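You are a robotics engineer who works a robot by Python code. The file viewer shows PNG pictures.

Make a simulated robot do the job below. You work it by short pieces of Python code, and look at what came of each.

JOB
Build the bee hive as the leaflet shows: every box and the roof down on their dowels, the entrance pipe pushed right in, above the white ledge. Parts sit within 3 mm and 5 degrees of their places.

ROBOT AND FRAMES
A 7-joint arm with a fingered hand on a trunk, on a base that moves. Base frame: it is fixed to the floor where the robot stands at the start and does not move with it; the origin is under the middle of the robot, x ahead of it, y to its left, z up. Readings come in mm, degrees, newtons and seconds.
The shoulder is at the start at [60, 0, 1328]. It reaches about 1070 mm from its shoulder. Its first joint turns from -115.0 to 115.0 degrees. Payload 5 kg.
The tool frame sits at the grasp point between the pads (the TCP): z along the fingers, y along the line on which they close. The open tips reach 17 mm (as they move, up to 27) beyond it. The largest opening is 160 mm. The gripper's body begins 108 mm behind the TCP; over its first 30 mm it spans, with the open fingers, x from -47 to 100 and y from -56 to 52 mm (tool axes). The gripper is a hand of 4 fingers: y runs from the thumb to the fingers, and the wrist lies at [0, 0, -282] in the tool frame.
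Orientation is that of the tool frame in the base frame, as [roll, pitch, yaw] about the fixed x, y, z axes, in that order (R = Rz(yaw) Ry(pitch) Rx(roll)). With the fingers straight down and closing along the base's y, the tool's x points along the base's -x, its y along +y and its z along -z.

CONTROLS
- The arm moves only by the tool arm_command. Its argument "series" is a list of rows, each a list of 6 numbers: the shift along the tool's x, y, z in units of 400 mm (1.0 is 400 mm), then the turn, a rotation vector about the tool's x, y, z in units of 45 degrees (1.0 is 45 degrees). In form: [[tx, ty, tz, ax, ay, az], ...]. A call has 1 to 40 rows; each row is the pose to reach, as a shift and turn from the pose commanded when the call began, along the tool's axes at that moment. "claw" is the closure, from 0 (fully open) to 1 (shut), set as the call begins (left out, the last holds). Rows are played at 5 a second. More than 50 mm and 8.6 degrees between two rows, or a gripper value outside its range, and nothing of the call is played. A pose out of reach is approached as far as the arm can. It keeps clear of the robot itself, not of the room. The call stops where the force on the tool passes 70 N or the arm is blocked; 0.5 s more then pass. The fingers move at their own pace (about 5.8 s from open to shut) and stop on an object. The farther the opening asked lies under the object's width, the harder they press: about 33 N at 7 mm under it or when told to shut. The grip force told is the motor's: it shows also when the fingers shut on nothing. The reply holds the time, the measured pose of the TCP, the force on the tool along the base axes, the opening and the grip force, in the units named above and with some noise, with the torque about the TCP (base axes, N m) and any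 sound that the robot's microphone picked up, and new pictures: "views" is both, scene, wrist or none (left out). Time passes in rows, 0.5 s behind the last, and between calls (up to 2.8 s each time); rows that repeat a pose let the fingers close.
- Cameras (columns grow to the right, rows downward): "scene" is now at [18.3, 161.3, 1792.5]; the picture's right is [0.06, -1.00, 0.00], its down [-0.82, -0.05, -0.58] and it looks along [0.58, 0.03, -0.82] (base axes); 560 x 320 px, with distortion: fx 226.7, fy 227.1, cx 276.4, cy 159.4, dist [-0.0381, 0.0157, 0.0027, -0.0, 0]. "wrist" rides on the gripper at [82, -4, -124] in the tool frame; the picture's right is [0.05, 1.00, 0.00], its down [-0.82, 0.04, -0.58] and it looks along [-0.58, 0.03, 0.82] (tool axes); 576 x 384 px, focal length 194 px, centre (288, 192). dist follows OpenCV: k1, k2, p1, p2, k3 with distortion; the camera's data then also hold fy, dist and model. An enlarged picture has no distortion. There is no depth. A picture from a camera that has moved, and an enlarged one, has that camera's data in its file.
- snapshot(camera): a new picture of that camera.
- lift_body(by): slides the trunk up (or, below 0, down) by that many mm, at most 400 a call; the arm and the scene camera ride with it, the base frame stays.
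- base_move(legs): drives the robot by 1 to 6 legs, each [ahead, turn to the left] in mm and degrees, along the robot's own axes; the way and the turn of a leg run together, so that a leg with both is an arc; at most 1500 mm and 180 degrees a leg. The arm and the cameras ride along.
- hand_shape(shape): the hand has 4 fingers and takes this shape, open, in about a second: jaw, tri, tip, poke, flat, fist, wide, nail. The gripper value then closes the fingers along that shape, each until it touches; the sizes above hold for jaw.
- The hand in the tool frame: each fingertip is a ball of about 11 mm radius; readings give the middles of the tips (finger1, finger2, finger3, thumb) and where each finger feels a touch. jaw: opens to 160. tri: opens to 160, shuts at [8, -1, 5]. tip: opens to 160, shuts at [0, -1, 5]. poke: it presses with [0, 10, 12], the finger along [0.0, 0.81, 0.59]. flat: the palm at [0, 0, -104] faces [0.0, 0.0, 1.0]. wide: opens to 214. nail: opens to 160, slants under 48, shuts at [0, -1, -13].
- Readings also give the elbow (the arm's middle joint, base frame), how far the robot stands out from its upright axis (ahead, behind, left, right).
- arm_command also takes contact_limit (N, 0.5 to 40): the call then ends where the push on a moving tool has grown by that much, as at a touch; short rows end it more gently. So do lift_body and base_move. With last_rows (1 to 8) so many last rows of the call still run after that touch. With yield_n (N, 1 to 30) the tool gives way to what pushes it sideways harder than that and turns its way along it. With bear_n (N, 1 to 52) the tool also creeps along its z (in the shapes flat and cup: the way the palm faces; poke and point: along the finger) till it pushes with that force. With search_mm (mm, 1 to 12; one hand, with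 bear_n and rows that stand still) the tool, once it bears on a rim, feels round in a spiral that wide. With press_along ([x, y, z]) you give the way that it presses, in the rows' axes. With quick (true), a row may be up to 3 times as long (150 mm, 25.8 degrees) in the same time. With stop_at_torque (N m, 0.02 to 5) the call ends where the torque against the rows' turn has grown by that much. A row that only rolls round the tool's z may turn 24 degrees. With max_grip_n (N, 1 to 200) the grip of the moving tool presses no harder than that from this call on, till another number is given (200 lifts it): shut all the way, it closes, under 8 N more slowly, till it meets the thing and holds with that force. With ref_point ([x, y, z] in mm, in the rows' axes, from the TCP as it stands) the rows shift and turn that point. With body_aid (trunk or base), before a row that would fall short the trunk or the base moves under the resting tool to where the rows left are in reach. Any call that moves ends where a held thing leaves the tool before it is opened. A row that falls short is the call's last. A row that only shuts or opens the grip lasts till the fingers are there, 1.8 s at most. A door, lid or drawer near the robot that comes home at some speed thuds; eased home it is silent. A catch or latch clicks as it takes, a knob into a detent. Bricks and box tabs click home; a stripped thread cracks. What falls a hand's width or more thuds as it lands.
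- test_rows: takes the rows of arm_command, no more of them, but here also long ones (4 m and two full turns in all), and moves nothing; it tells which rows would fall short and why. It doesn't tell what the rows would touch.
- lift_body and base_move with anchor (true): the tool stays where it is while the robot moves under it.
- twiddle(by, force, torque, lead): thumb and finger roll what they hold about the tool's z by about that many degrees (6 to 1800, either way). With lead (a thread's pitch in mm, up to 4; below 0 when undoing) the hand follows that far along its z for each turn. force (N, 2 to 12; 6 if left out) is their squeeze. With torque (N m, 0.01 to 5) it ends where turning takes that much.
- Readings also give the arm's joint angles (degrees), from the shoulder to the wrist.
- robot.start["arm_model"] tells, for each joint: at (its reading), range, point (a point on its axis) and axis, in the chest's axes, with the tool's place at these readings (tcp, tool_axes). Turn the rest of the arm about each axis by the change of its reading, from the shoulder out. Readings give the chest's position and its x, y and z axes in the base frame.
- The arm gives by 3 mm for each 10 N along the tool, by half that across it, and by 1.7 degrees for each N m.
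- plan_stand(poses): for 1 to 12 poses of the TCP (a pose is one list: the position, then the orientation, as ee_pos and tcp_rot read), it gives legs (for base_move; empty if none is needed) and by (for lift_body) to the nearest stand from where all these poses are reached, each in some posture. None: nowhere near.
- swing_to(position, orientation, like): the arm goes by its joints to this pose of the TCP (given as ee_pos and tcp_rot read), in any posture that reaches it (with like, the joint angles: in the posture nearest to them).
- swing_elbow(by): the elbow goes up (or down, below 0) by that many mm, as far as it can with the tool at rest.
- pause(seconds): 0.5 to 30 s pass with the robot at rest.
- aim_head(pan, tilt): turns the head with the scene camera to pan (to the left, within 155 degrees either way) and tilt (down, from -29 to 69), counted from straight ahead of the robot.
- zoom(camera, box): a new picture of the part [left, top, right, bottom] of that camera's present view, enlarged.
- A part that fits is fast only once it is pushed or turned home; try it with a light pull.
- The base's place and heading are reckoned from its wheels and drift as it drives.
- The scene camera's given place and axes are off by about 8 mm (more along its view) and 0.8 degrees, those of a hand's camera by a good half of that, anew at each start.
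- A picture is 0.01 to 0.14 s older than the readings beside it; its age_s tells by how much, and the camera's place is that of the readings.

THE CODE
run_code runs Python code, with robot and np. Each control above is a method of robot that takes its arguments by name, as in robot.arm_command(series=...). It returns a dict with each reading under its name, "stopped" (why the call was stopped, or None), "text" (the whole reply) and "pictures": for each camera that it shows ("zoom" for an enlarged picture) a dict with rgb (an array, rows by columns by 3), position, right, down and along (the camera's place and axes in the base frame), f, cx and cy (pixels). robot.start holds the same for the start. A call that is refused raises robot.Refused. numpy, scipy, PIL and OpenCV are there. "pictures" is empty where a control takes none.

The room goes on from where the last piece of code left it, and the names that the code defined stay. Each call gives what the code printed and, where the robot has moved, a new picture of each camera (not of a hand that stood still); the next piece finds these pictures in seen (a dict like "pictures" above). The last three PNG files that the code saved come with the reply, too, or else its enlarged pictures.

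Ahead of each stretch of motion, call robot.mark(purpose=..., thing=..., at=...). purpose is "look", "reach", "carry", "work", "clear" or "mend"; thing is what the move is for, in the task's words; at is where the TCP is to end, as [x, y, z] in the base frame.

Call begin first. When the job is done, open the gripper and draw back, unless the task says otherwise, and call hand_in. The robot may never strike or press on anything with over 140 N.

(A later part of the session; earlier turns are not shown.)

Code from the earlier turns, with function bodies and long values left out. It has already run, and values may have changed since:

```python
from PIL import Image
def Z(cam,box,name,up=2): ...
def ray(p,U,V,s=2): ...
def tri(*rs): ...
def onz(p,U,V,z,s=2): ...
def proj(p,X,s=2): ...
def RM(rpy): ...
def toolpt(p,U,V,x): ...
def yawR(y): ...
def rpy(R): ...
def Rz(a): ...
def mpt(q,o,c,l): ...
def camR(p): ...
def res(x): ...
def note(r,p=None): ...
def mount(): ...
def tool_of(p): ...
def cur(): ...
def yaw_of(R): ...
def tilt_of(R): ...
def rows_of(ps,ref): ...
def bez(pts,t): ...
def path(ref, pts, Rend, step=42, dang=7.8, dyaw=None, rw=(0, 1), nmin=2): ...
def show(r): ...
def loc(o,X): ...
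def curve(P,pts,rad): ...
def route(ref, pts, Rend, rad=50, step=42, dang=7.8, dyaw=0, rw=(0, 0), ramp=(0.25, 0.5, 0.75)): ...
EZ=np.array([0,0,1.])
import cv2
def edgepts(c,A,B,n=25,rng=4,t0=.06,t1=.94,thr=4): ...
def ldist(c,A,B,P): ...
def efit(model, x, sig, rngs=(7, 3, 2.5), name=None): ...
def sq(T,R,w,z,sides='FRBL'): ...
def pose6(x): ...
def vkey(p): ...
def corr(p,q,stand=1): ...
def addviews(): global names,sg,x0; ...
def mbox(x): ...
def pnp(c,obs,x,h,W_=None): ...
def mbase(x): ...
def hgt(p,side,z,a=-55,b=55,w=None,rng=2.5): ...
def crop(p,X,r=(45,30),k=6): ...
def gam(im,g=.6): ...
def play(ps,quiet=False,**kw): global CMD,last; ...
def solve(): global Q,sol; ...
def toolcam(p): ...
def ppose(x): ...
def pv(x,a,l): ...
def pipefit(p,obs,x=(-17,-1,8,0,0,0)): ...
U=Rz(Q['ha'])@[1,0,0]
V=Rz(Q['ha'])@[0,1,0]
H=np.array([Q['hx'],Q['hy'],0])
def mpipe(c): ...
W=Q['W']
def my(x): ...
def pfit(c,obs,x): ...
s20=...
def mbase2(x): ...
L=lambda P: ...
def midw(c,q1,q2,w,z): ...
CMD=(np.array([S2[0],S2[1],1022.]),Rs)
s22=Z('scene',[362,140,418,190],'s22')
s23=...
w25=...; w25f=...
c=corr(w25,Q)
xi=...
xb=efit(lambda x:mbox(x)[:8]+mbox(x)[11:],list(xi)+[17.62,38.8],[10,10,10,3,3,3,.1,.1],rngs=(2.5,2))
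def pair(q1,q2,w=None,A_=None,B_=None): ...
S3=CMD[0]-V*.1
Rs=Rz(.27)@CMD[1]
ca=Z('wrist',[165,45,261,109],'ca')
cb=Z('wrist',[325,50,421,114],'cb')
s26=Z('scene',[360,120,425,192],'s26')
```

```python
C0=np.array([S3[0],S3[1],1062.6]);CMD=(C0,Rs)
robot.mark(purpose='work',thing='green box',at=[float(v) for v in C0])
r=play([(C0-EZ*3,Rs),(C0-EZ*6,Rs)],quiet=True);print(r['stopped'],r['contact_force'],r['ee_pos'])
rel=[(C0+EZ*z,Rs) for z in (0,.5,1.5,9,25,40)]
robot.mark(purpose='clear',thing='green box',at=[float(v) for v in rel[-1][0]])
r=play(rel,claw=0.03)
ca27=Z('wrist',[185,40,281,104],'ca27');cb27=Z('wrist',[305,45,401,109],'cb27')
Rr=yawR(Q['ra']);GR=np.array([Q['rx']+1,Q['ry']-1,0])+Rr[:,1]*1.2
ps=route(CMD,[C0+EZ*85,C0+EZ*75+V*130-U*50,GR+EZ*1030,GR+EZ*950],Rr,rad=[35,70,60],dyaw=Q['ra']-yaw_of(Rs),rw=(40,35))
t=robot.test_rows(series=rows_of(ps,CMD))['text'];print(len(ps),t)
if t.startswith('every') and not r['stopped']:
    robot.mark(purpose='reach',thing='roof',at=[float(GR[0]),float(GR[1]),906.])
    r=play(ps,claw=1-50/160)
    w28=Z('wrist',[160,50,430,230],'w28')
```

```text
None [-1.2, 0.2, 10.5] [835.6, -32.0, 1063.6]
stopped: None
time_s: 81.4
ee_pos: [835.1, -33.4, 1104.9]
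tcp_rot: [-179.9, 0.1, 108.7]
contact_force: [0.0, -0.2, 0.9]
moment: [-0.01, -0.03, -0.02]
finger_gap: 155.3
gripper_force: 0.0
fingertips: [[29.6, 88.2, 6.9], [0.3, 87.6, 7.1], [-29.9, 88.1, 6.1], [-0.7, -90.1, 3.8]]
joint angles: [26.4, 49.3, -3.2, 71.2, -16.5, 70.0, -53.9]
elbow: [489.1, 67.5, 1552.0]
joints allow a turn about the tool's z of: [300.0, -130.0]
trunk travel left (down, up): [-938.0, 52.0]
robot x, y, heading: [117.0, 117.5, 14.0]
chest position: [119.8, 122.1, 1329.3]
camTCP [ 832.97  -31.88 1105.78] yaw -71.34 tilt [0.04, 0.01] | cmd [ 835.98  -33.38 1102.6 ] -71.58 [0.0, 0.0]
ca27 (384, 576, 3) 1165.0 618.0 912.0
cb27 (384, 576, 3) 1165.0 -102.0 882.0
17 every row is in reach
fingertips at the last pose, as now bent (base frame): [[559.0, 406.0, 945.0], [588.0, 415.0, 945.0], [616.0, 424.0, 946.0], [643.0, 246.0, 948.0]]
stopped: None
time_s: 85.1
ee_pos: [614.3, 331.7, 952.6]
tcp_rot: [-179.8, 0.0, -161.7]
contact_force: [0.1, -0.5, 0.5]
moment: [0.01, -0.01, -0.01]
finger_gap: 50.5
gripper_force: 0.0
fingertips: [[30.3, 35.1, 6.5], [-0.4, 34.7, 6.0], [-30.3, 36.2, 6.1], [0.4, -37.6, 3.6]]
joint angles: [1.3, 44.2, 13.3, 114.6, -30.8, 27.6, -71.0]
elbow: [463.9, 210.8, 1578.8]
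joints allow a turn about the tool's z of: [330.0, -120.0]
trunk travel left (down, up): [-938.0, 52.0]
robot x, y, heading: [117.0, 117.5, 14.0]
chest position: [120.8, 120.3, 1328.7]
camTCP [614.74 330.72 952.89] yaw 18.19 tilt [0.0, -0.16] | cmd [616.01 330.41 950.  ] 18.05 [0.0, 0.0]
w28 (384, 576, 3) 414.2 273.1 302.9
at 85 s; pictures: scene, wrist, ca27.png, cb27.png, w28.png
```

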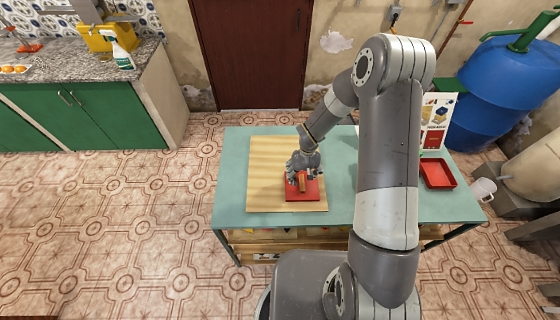

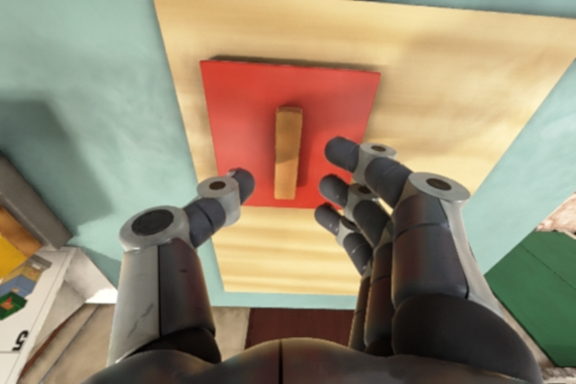

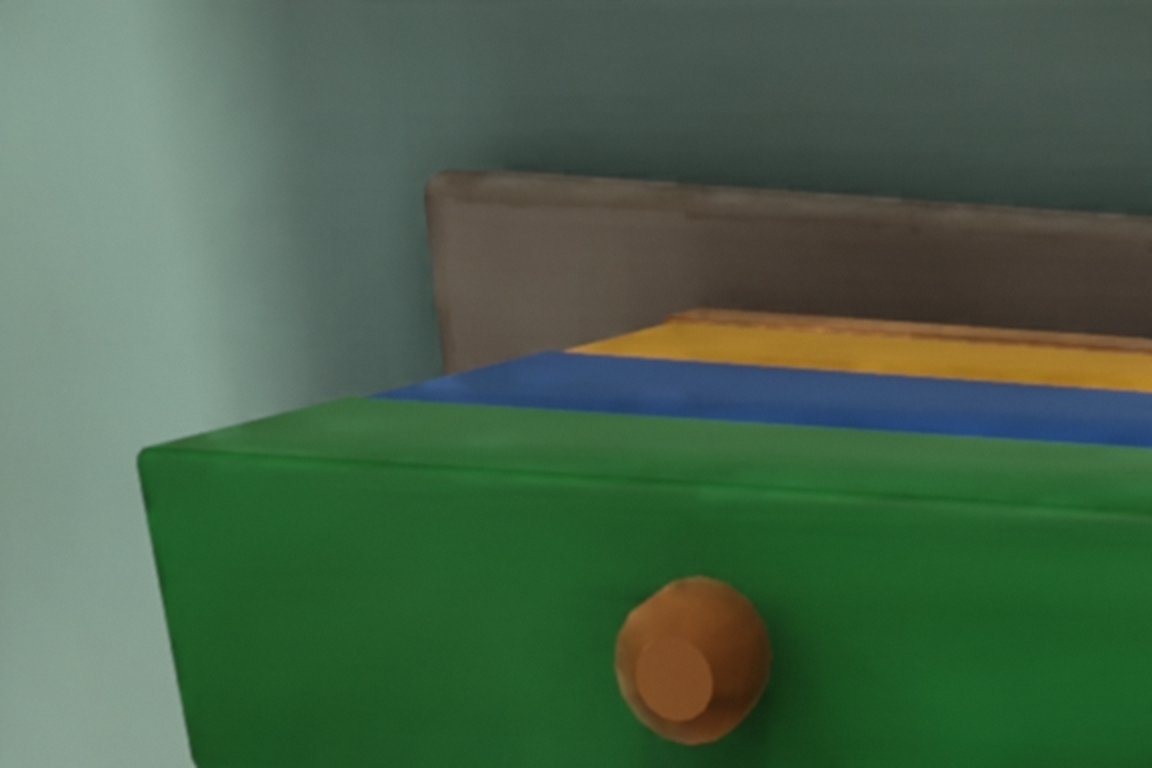

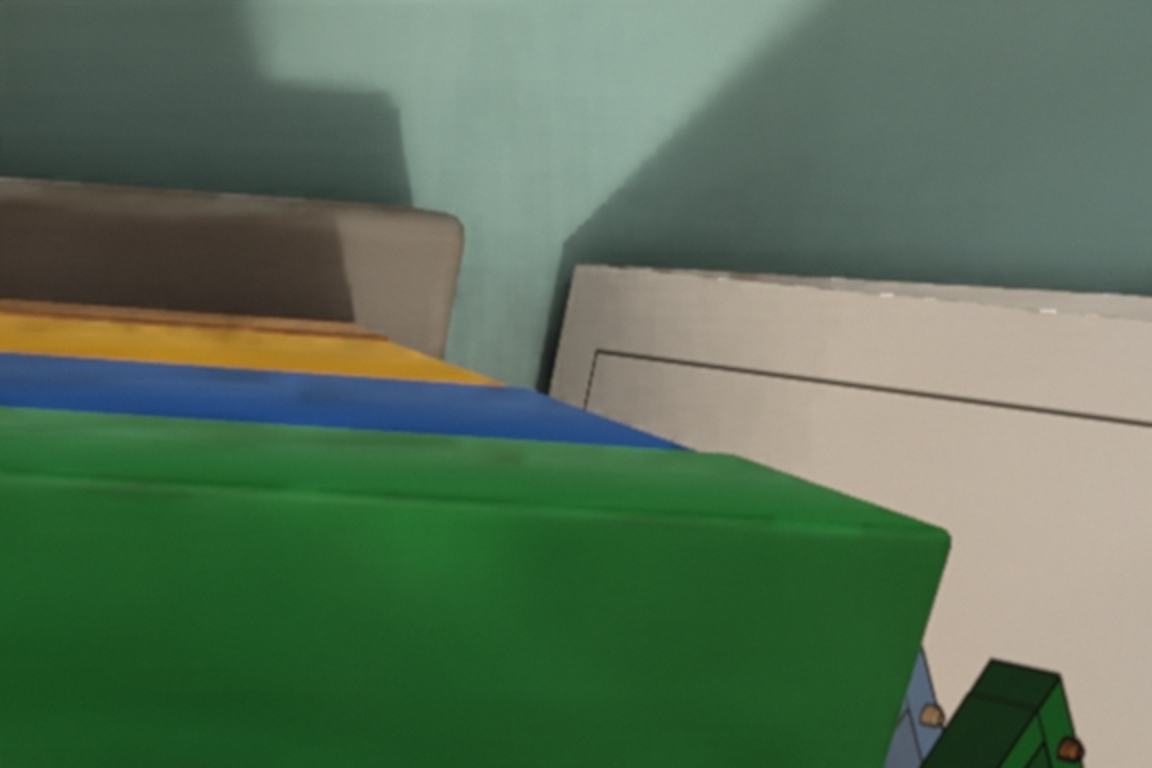

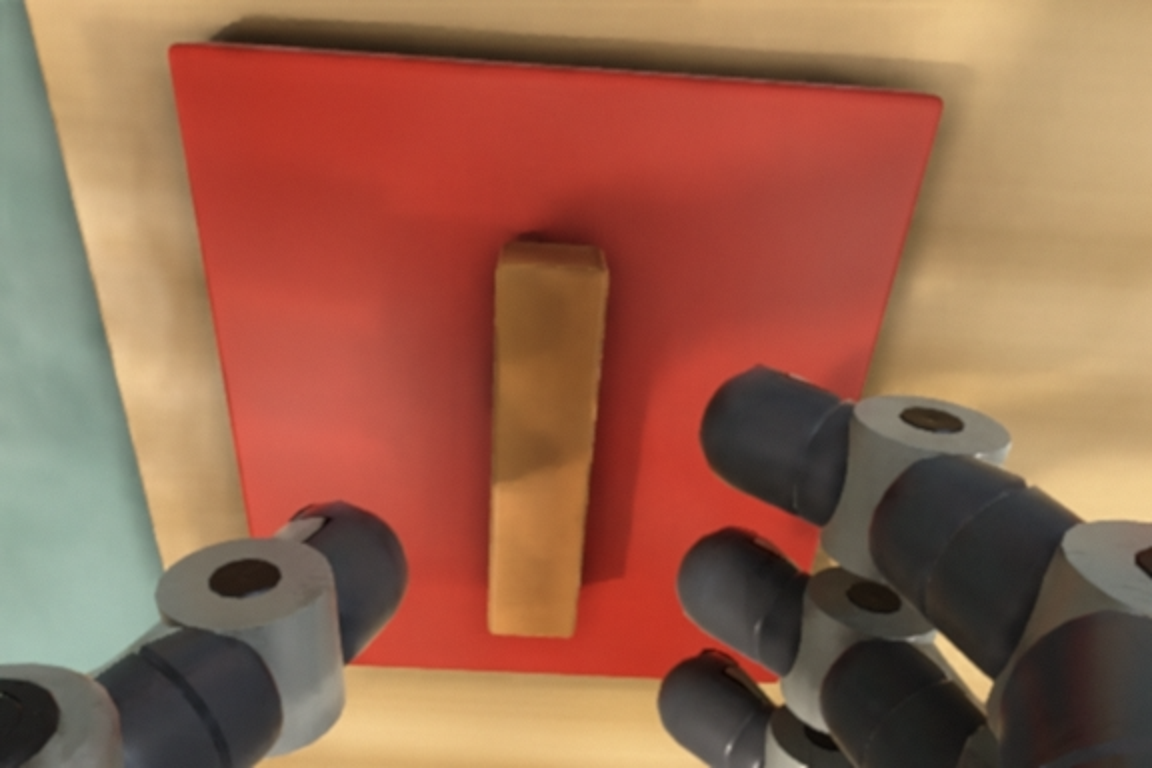

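```python
c=corr(w28,Q);Wr=Q['Wr']
xi=pfit(c,[((-Wr/2,-Wr/2,0),(168,44)),((-Wr/2,Wr/2,0),(945,97)),((Wr/2,Wr/2,0),(778,682))],[615,330,888,18])
xr=efit(lambda x:[(c,*e) for e in sq(np.array(x[:3]),Rz(x[3]),Wr/2,0)],xi,[5,5,5,2],rngs=(3,2));print(xr)
Pt,Rt=tool_of(w28);d=xr[:3]+Rt[:,1]*1.0-Pt;print(d,xr[3]-yaw_of(Rt))
print('handle',[Rz(-xr[3])@(onz(c,*q,xr[2]+22)-xr[:3]) for q in [(496,262),(609,268),(573,638),(488,634)]])
G=CMD[0]+np.r_[d[:2],0];G[2]=902.8;Rr=Rz(xr[3]-yaw_of(Rt))@CMD[1]
r=play(path(CMD,[G+EZ*25,G],Rr,step=18),claw=1-38/160,quiet=True);print(r['stopped'],r['contact_force'],r['ee_pos'],r.get('touch'))
if not r['stopped'] and np.linalg.norm(r['contact_force'])<4:
    w29a=Z('wrist',[130,30,450,268],'w29a')
    r=play([CMD],claw=1-12/160)
    w29=Z('wrist',[130,30,450,268],'w29')
```

```text
pfit [613.8  330.2  888.14  17.99] 0.1
edges [(2, 0.16), (21, 0.02), (21, 0.03), (20, -0.03)]
[613.55 329.94 889.06  18.  ]
[ -1.51   0.18 -63.84] -0.18863346506861234
handle [array([-44.38, -11.01,  22.  ]), array([-44.52,  10.63,  22.  ]), array([44.7, 10.5, 22. ]), array([ 44.63, -11.01,  22.  ])]
None [0.5, -0.2, 0.2] [613.3, 330.4, 905.5] None
w29a (384, 576, 3) 313.3 284.8 261.4
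stopped: None
time_s: 88.1
ee_pos: [612.7, 330.0, 905.2]
tcp_rot: [180.0, 0.0, -162.3]
contact_force: [0.0, -0.3, 0.0]
mean force: [-0.16, -0.06, 0.18]
moment: [0.0, 0.02, -0.04]
finger_gap: 19.9
gripper_force: 32.8
fingertips: [[30.0, 18.6, 6.3], [-0.1, 18.6, 7.1], [-30.0, 19.1, 6.1], [0.1, -20.2, 3.1]]
touch: [[29.7, 11.5, 6.2], [-0.1, 11.3, 5.9], [-30.0, 10.7, 5.0], [-0.5, -10.9, 4.1]]
joint angles: [-0.9, 50.3, 10.6, 112.8, -31.1, 22.3, -67.4]
elbow: [488.2, 224.7, 1545.8]
joints allow a turn about the tool's z of: [330.0, -130.0]
trunk travel left (down, up): [-938.0, 52.0]
robot x, y, heading: [117.0, 117.5, 14.0]
chest position: [120.8, 120.4, 1328.7]
camTCP [612.15 330.63 904.62] yaw 17.71 tilt [-0.24, -0.04] | cmd [614.51 330.59 902.8 ] 17.87 [0.0, 0.0]
w29 (384, 576, 3) 313.3 284.8 261.4
at 88 s; pictures: scene, wrist, w29a.png, w29.png
```

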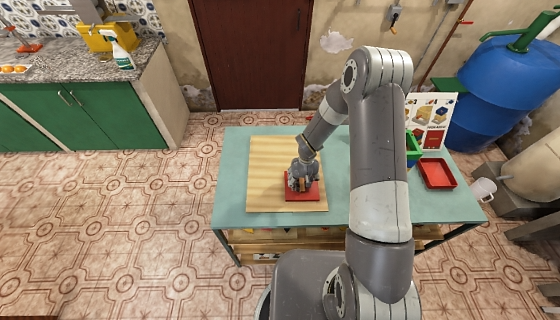

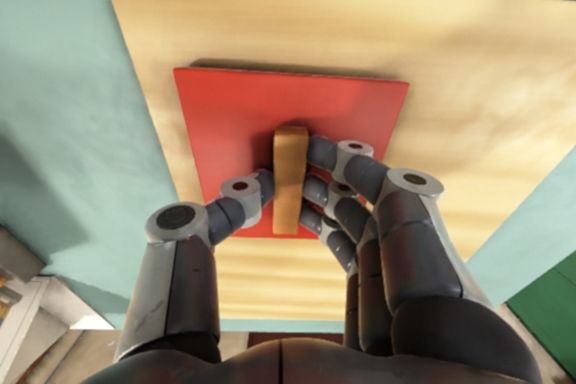

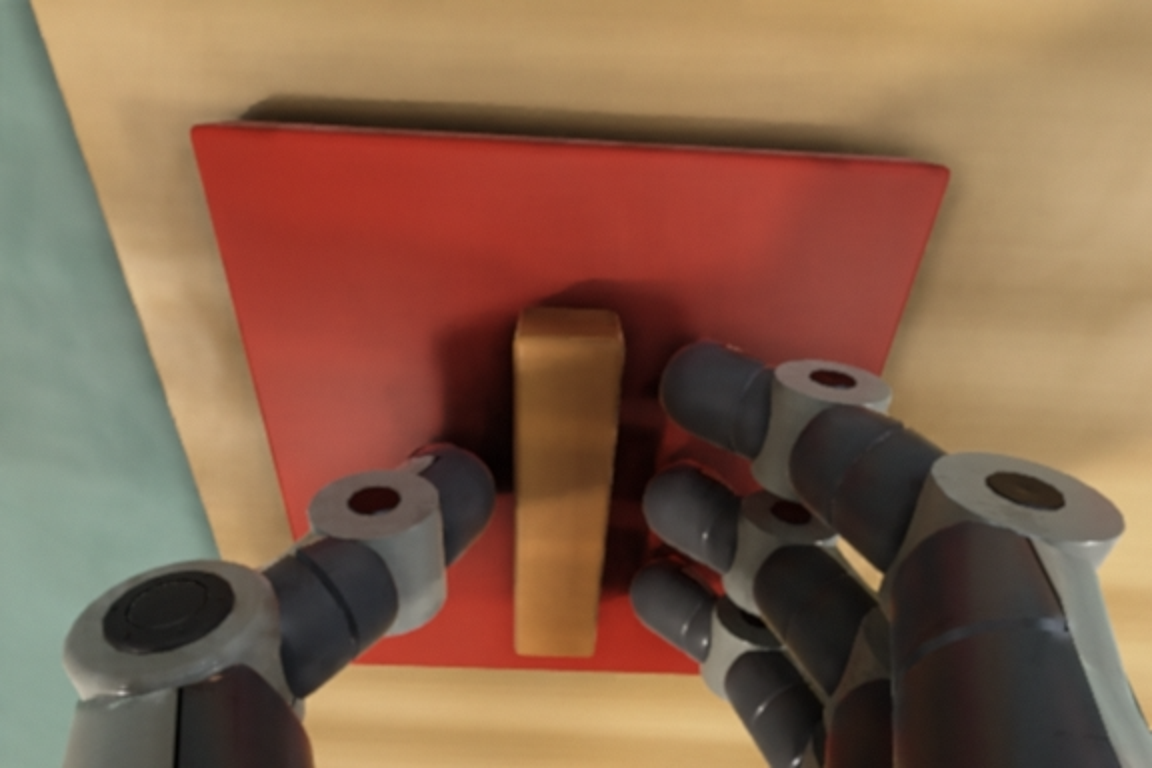

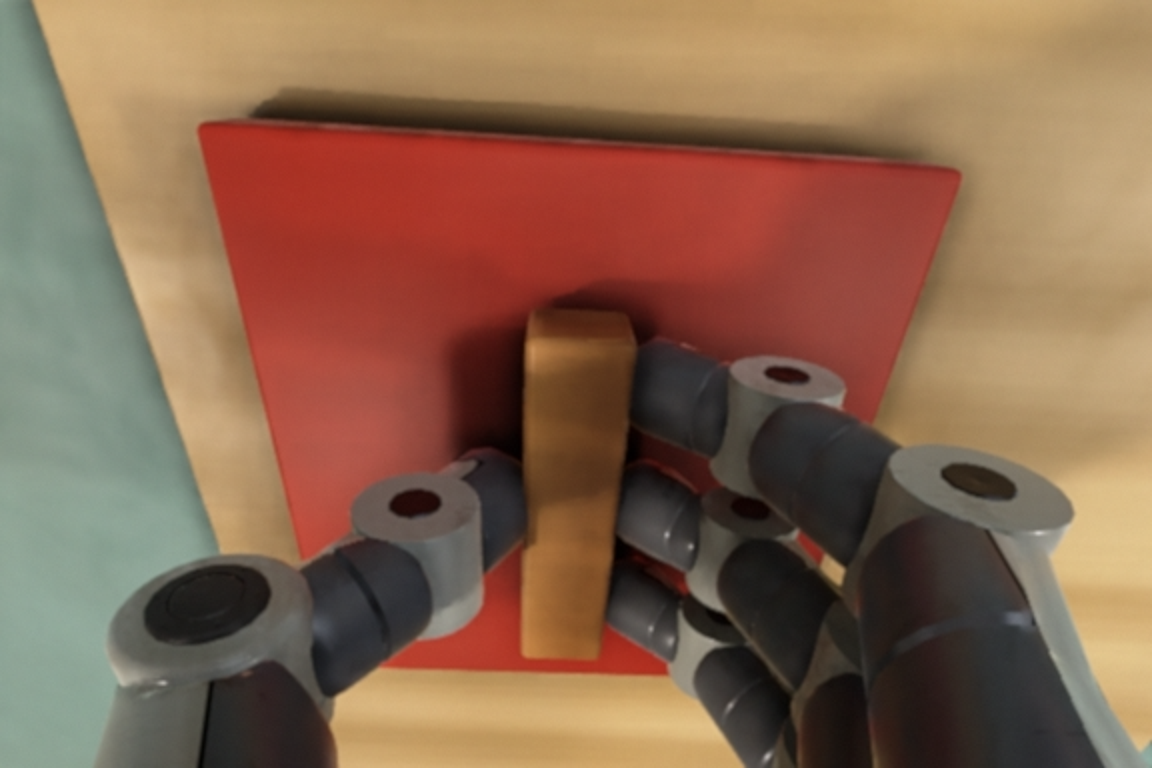

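```python
S4=np.array([S3[0],S3[1],0])-V*.3;Rs=yawR(-71.9)
robot.mark(purpose='carry',thing='roof',at=[float(S4[0]),float(S4[1]),1106.])
ps=route(CMD,[CMD[0]+EZ*150,S4+V*190-U*20+EZ*1150,S4+EZ*1150,S4+EZ*1125],Rs,rad=[100,90,35],dyaw=-71.9-yaw_of(CMD[1]),rw=(35,110))
t=robot.test_rows(series=rows_of(ps,CMD))['text'];print(len(ps),t)
print([(round(float(np.linalg.norm(p[:2]-S4[:2]))),round(float(p[2]))) for p,_ in ps])
if t.startswith('every'):
    r=play(ps)
    w30=Z('wrist',[130,30,450,268],'w30')
    ca=Z('wrist',[165,35,261,99],'ca');cb=Z('wrist',[320,40,416,104],'cb')
```

```text
18 every row is in reach
fingertips at the last pose, as now bent (base frame): [[844.0, 2.0, 1121.0], [853.0, -27.0, 1121.0], [863.0, -55.0, 1121.0], [816.0, -39.0, 1124.0]]
[(426, 913), (426, 934), (426, 963), (420, 1001), (404, 1036), (379, 1064), (347, 1085), (312, 1100), (277, 1114), (242, 1128), (205, 1138), (168, 1145), (130, 1149), (91, 1150), (49, 1150), (18, 1148), (2, 1135), (0, 1125)]
stopped: None
time_s: 92.1
ee_pos: [835.1, -32.3, 1127.7]
tcp_rot: [-179.8, -0.1, 108.2]
contact_force: [0.2, 0.5, -2.0]
moment: [0.01, -0.02, -0.04]
finger_gap: 20.0
gripper_force: 32.7
fingertips: [[30.0, 18.6, 6.3], [0.0, 19.9, 4.8], [-30.0, 19.1, 6.1], [0.1, -20.2, 3.1]]
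touch: [[29.6, 11.1, 6.5], [-0.3, 11.3, 4.9], [-29.6, 10.8, 5.5], [-0.5, -12.3, 4.2]]
joint angles: [26.2, 47.9, -3.6, 70.2, -17.5, 73.3, -54.5]
elbow: [487.2, 67.7, 1556.9]
joints allow a turn about the tool's z of: [300.0, -130.0]
trunk travel left (down, up): [-938.0, 52.0]
robot x, y, heading: [117.0, 117.5, 14.0]
chest position: [120.9, 120.2, 1328.7]
camTCP [ 834.    -31.12 1126.89] yaw -71.89 tilt [-0.3, 0.02] | cmd [ 836.07  -33.67 1125.  ] -71.9 [0.0, 0.0]
w30 (384, 576, 3) 313.3 284.8 261.4
ca (384, 576, 3) 1165.0 738.0 942.0
cb (384, 576, 3) 1165.0 -192.0 912.0
at 92 s; pictures: scene, wrist, w30.png, ca.png, cb.png
```

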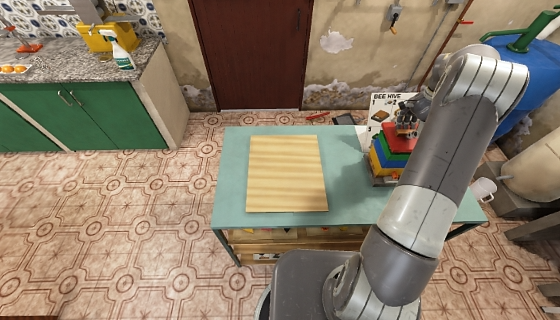

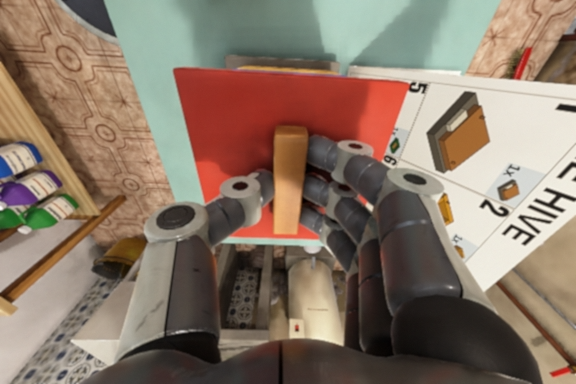

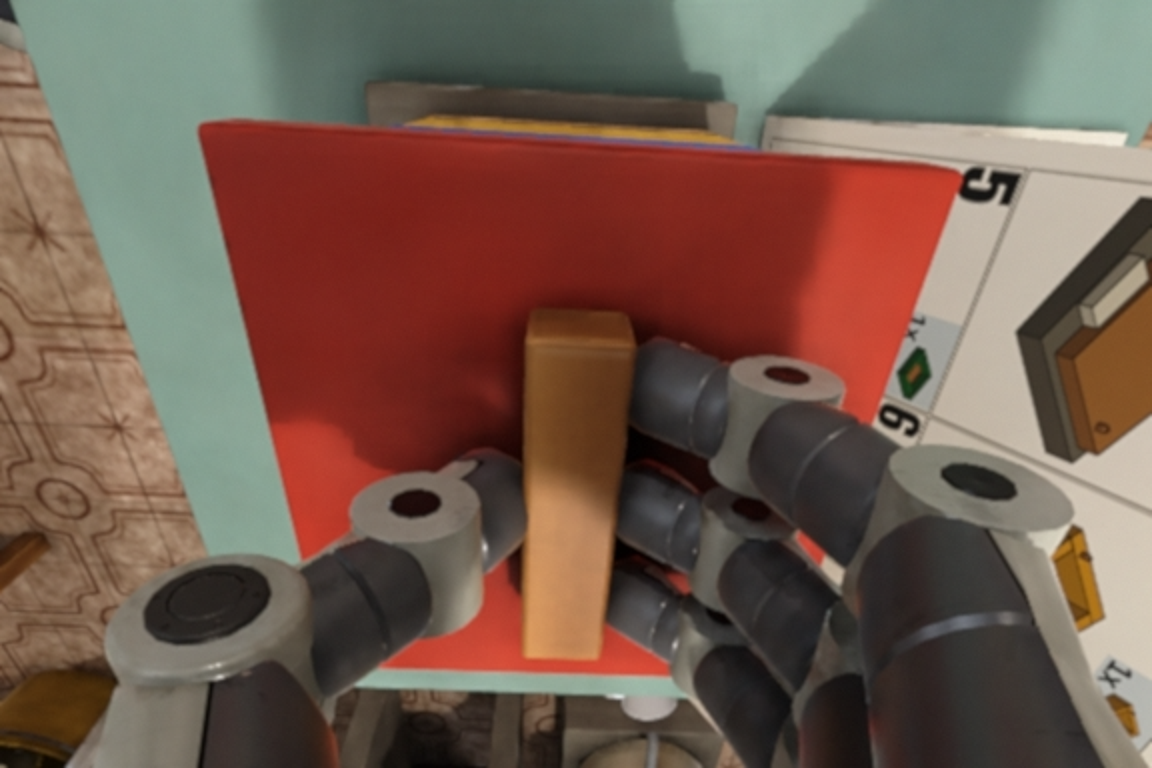

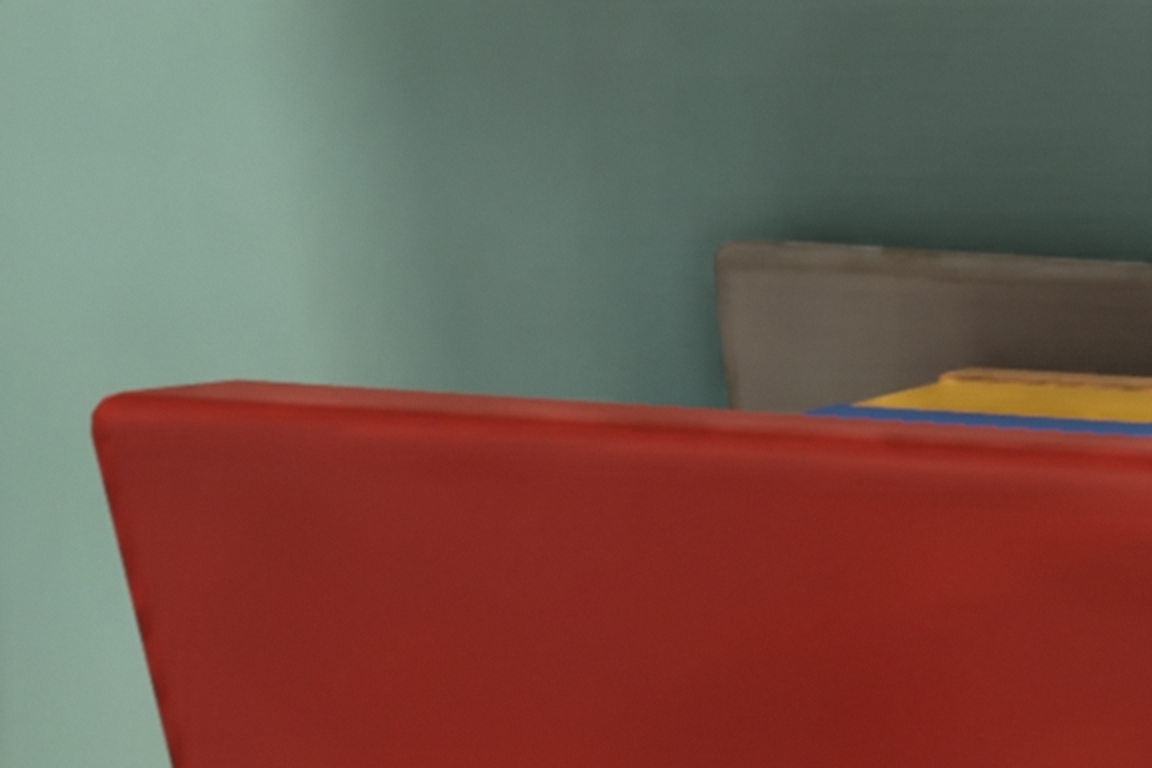

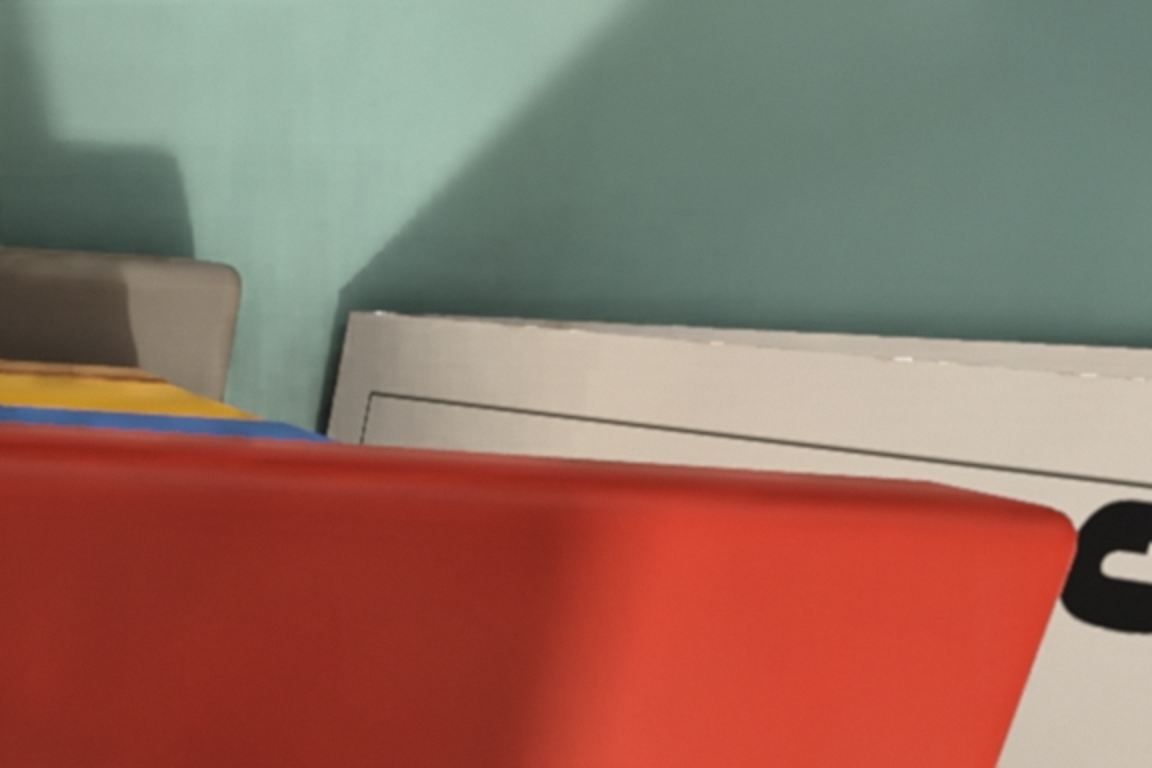

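```python
g27=pair((136,449),(953,533),A_=ca27,B_=cb27);b27=pair((543,350),(532,389),A_=ca27,B_=cb27);h27=pair((667,318),(389,338),A_=ca27,B_=cb27)
b30=pair((842,404),(287,421));h30=pair((938,376),(167,381));r30=pair((87,399),(1084,518),w=Wr);rb30=pair((232,380),(932,482),w=Wr)
for n,v in zip('g27 b27 h27 b30 h30 r30 rb30'.split(),(g27,b27,h27,b30,h30,r30,rb30)): print(n,*v)
c=corr(w30,Q)
def mr(x):
    T,R=pose6(x);e=sq(T,R,Wr/2,Q['Hr'],'RBL')
    return [(c,*e[0],.05,.65),(c,*e[1],.15,.36),(c,*e[1],.55,.66),(c,*e[2],.65,.95),(c,*sq(T,R,Wr/2,0,'F')[0])]
xr=efit(mr,list(np.array([Q['hx'],Q['hy'],0])+Rz(Q['ha'])@(r30[0]-[0,Wr/2,Q['Hr']]))+[r30[1]-90,0,0],[5,5,5,2,1,1],rngs=(5,3,2),name='fr');print(xr,loc('h',xr[:3]))
gc=g27[0]-[0,W/2,0]+((b30[0]-b27[0])+(h30[0]-h27[0]))/2;print('green centre',gc,g27[1]+(b30[1]-b27[1]+h30[1]-h27[1])/2)
```

```text
g27 [  -1.86   66.91 1073.02] 18.516897586519775
b27 [ -1.42  66.57 974.65] 18.3419393569117
h27 [ -1.91  66.53 912.8 ] 18.395348695770537
b30 [ -0.67  67.1  970.29] 18.327992052168813
h30 [ -1.9   67.17 911.82] 18.314490172264396
r30 [   0.11   73.31 1110.31] 18.12184433178711
rb30 [  -0.01   73.41 1092.85] 18.108552206450394
edges [(25, 0.03), (25, -0.0), (25, -0.03), (25, -0.01), (23, -0.01)]
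[ 835.13  -32.87 1093.48  -71.77   -0.48    0.05] [   0.18   -2.02 1093.48]
green centre [  -1.48    0.2  1070.35] 18.469494672395264
at 92 s; pictures: fr0.png
```

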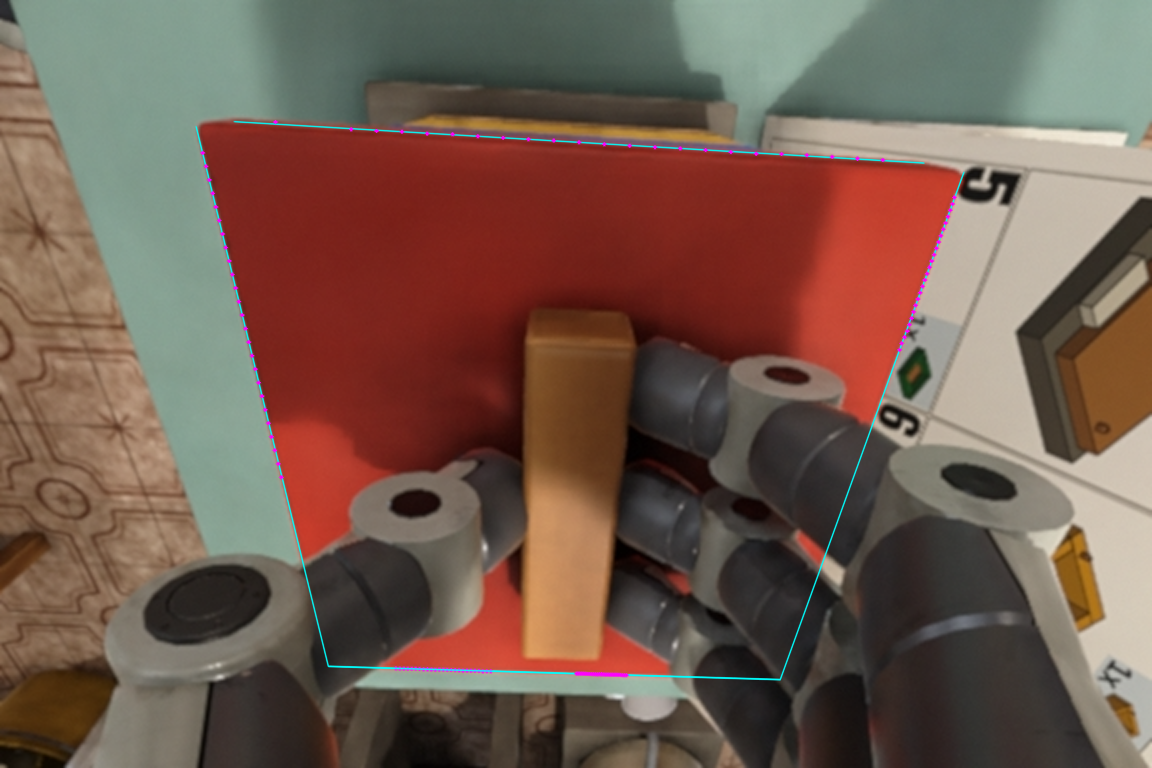

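```python
S4=CMD[0]-U*1.6+V*1.8;S4[2]=1104.;Rs=Rz(.25)@CMD[1]
r=play([(S4+EZ*z,Rs) for z in (17,13,10,7,4,1,-1,-3,-5)],contact_limit=8)
ca=Z('wrist',[165,35,261,99],'ca');cb=Z('wrist',[320,40,416,104],'cb')
s31=Z('scene',[360,115,425,192],'s31')
```

```text
stopped: stopped in row 9: the force on the tool changed by as much as was asked; the commanded pose now lies on the row's line, as far along as the tool got
time_s: 94.7
ee_pos: [832.7, -31.8, 1107.2]
tcp_rot: [-179.9, -0.1, 108.2]
contact_force: [-0.6, -0.1, -1.3]
moment: [0.06, -0.05, -0.01]
finger_gap: 20.0
gripper_force: 33.2
fingertips: [[30.1, 19.2, 5.7], [0.0, 19.9, 4.8], [-30.0, 19.1, 6.1], [0.1, -20.2, 3.1]]
touch: [[29.2, 11.3, 5.3], [-0.4, 10.7, 4.9], [-30.1, 11.8, 6.1], [-0.3, -11.1, 4.1]]
joint angles: [26.4, 49.0, -3.3, 71.5, -16.5, 70.0, -53.4]
elbow: [488.0, 64.6, 1554.2]
joints allow a turn about the tool's z of: [300.0, -130.0]
trunk travel left (down, up): [-938.0, 52.0]
robot x, y, heading: [117.0, 117.5, 14.0]
chest position: [120.8, 120.2, 1328.6]
stopped in row 9: the force on the tool changed by as much as was asked; the commanded pose now lies on the row's line, as far along as the tool got
camTCP [ 832.77  -32.23 1105.78] yaw -71.91 tilt [-0.12, 0.02] | cmd [ 833.99  -32.46 1099.  ] -71.65 [0.0, 0.0]
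ca (384, 576, 3) 1165.0 738.0 942.0
cb (384, 576, 3) 1165.0 -192.0 912.0
s31 (318, 560, 3) 923.8 -199.0 184.7
at 95 s; pictures: scene, wrist, ca.png, cb.png, s31.png
```

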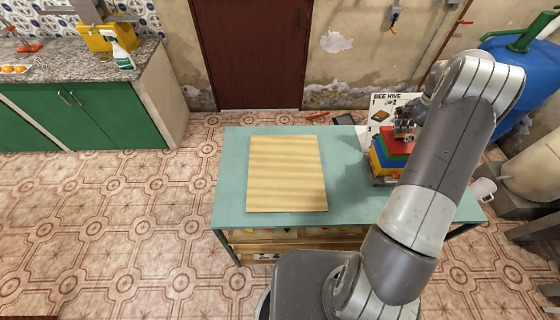

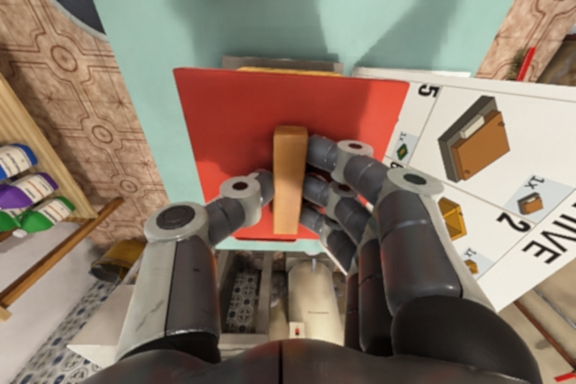

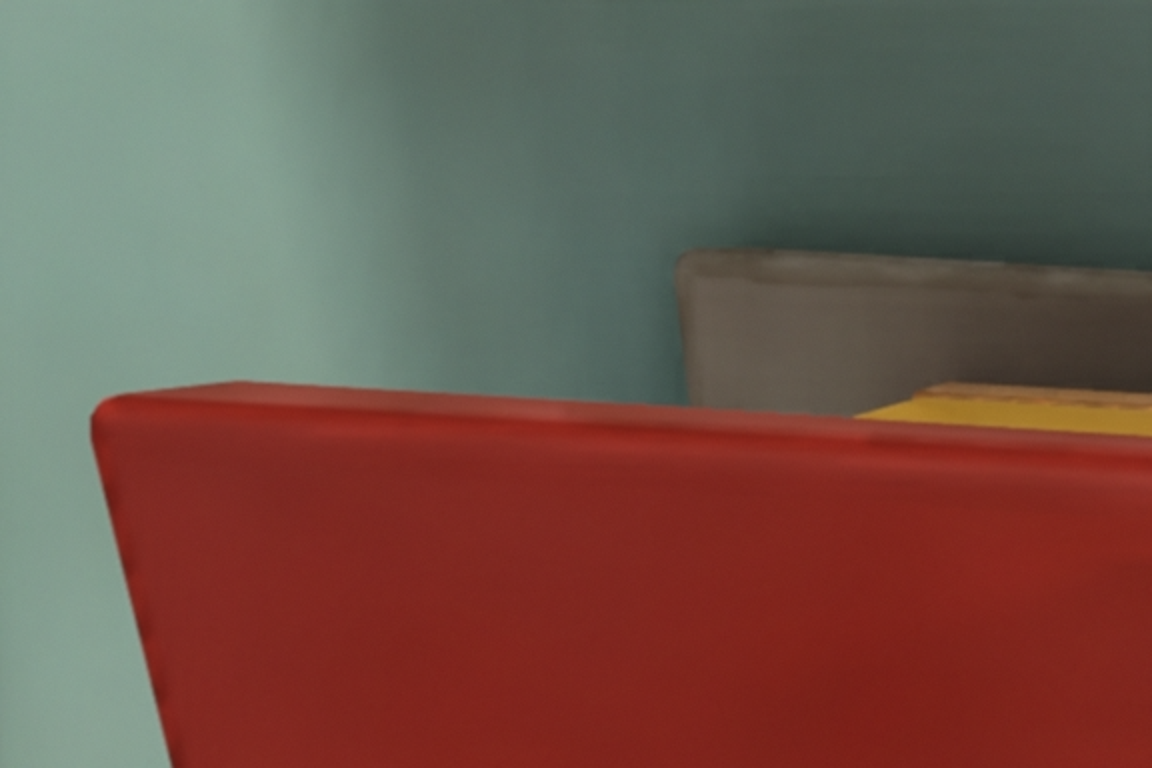

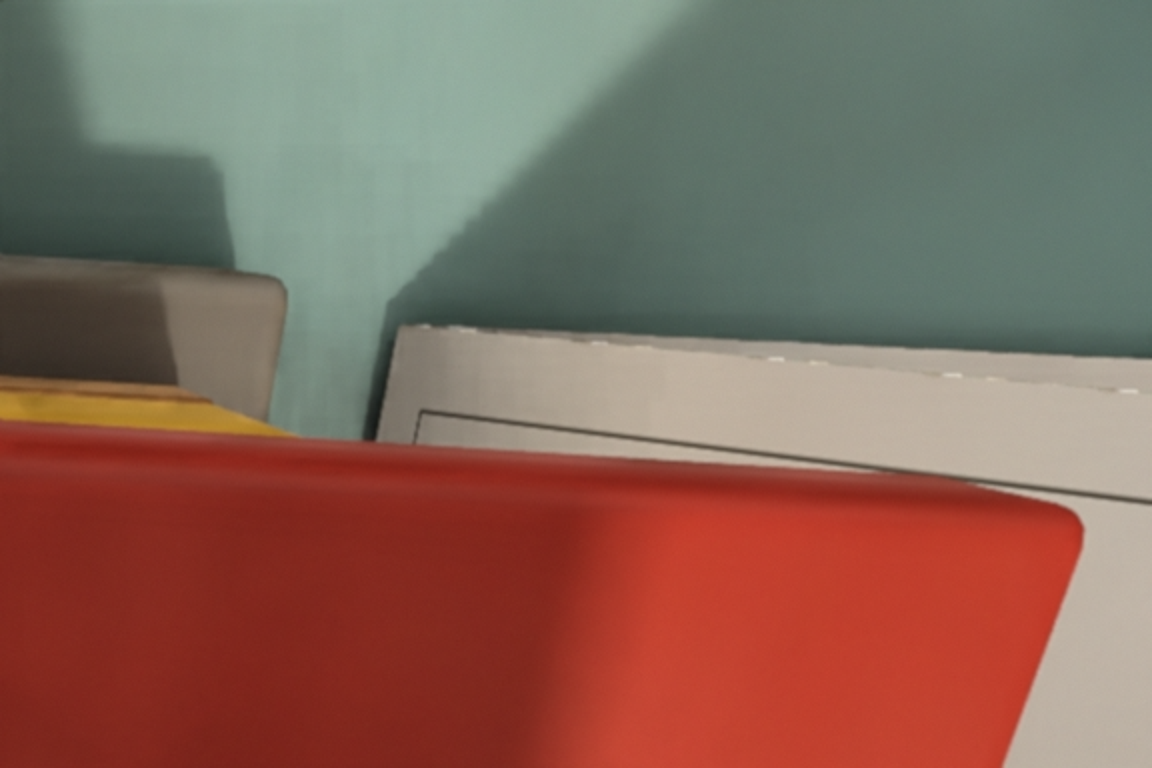

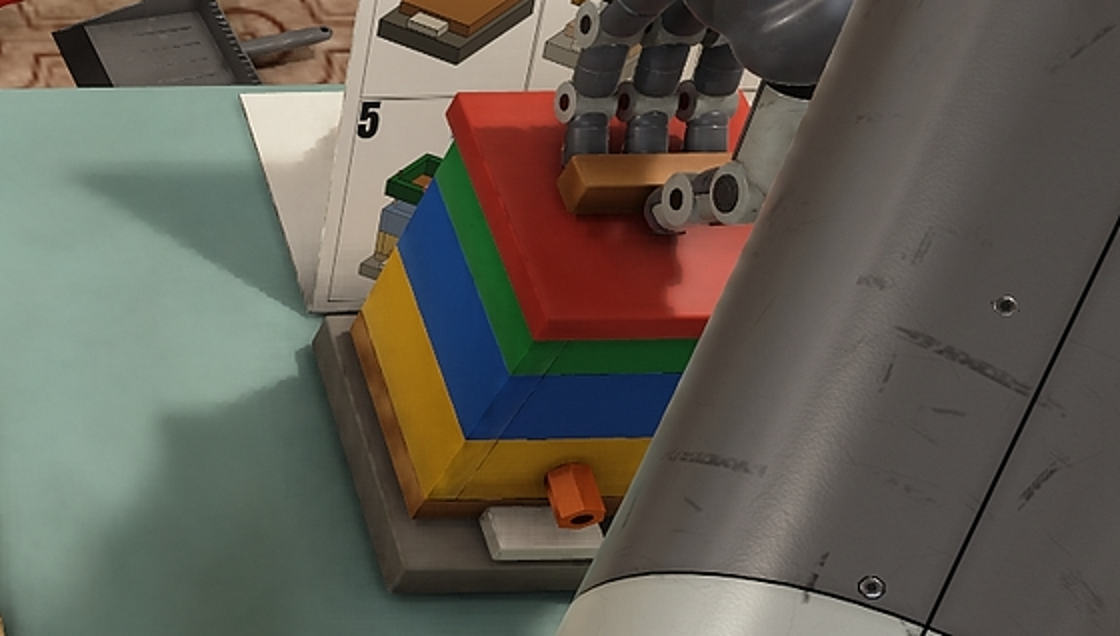

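```python
print(pair((86,401),(1091,512),w=Wr),pair((911,395),(210,400)))
C0=np.array([S4[0],S4[1],1104.]);CMD=(C0,Rs)
robot.mark(purpose='work',thing='roof',at=[float(v) for v in C0])
r=play([(C0-EZ*3.5,Rs),(C0-EZ*7.5,Rs)],quiet=True);print(r['stopped'],r['contact_force'],r['moment'],r['ee_pos'])
rel=[(C0+EZ*z,Rs) for z in (-.5,.5,1.5,8,22)]
E=C0+EZ*110-U*110-V*110
ps=rel+route(rel[-1],[C0+EZ*90,E],Rs,rad=45,step=36,ramp=(.5,))
t=robot.test_rows(series=rows_of(ps,CMD))['text'];print(len(ps),t)
if t.startswith('every') and not r['stopped']:
    robot.mark(purpose='clear',thing='roof',at=[float(v) for v in E])
    r=play(ps,claw=0)
    s32=Z('scene',[360,115,435,192],'s32')
    s32p=Z('scene',[372,160,412,190],'s32p')
```

```text
(array([  -1.13,   72.75, 1089.46]), np.float64(18.234597712180673)) (array([ -1.83,  65.55, 912.48]), np.float64(18.447297198267908))
None [-1.4, 0.3, 13.9] [-0.01, 0.17, -0.04] [832.8, -31.8, 1106.9]
12 every row is in reach
fingertips at the last pose, as now bent (base frame): [[772.0, -136.0, 1209.0], [781.0, -164.0, 1209.0], [791.0, -193.0, 1208.0], [744.0, -177.0, 1211.0]]
stopped: None
time_s: 98.6
ee_pos: [763.0, -171.1, 1213.4]
tcp_rot: [180.0, 0.0, 108.2]
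contact_force: [0.3, 0.3, 0.3]
moment: [-0.03, 0.05, -0.01]
finger_gap: 159.4
gripper_force: 0.0
fingertips: [[29.6, 89.6, 6.6], [0.0, 91.3, 6.0], [-30.3, 90.6, 5.7], [0.2, -93.3, 3.4]]
joint angles: [38.5, 40.2, -5.3, 70.8, -19.8, 81.8, -71.5]
elbow: [429.5, 12.1, 1600.3]
joints allow a turn about the tool's z of: [320.0, -110.0]
trunk travel left (down, up): [-938.0, 52.0]
robot x, y, heading: [117.0, 117.5, 14.0]
chest position: [120.1, 121.5, 1330.5]
camTCP [ 762.24 -171.96 1213.04] yaw -71.83 tilt [-0.05, 0.08] | cmd [ 763.98 -171.38 1214.  ] -71.65 [0.0, 0.0]
s32 (318, 560, 3) 922.8 -219.6 184.8
s32p (318, 560, 3) 2384.2 -947.5 -4.5
at 99 s; pictures: scene, wrist, s32.png, s32p.png
```

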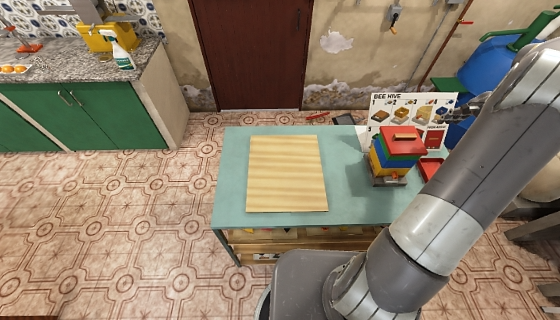

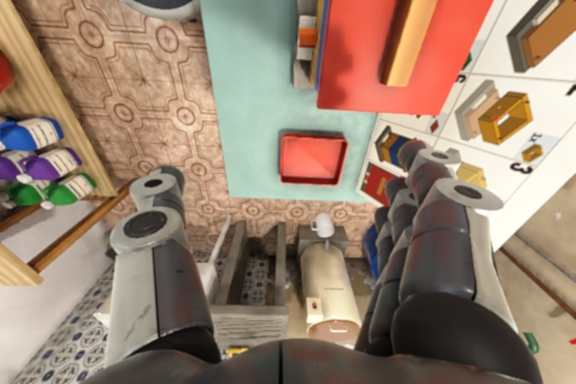

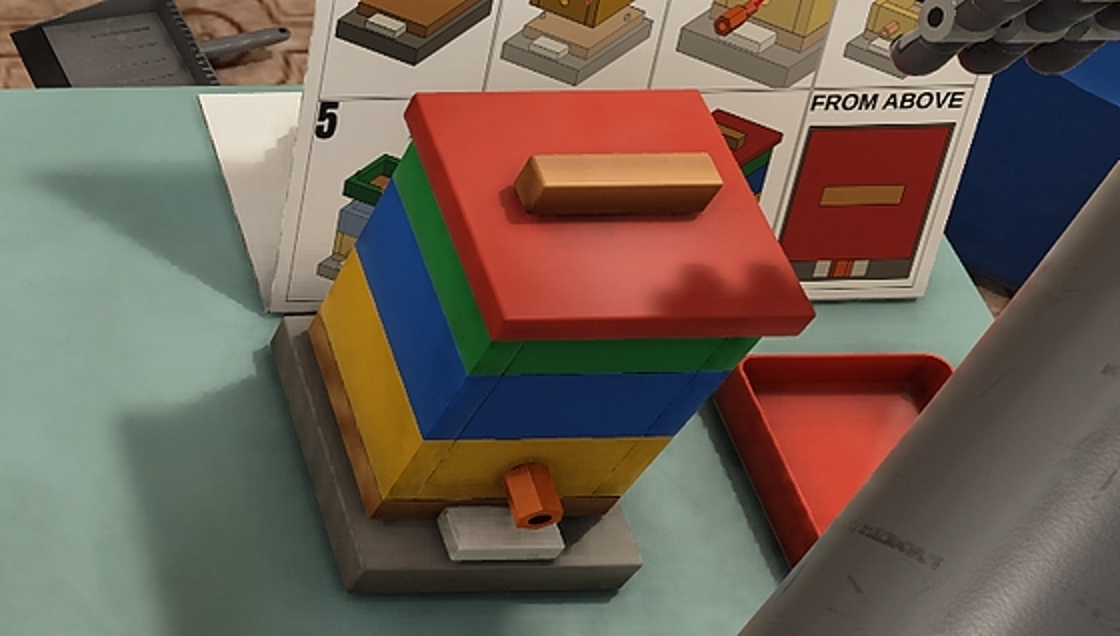

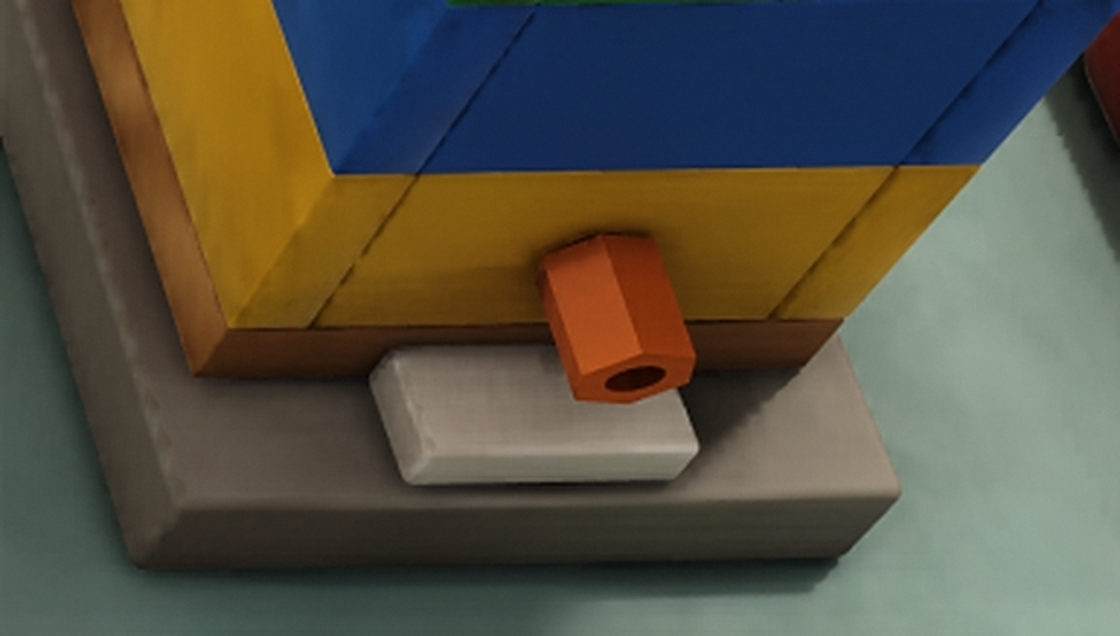

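```python
w32p=Z('wrist',[262,5,358,69],'w32p')
def cr(p,r_=34,k=None):
    c=corr(p,Q);X=H-U*85+EZ*940;u,v=proj(c,X,1);s=c['f']/np.linalg.norm(X-c['position'])
    M=np.array([[8/s,0,180-u*8/s],[0,8/s,180-v*8/s]]);return cv2.warpAffine(p['rgb'],M,(360,360),flags=cv2.INTER_CUBIC)
Image.fromarray(gam(np.vstack([np.hstack([cr(p) for p in (s20,s22,s23)]),np.hstack([cr(p) for p in (s26,s31,s32p)])]),.8)).save('roll.png')
```

```text
w32p (384, 576, 3) 1165.0 156.0 1122.0
at 99 s; pictures: w32p.png, roll.png
```

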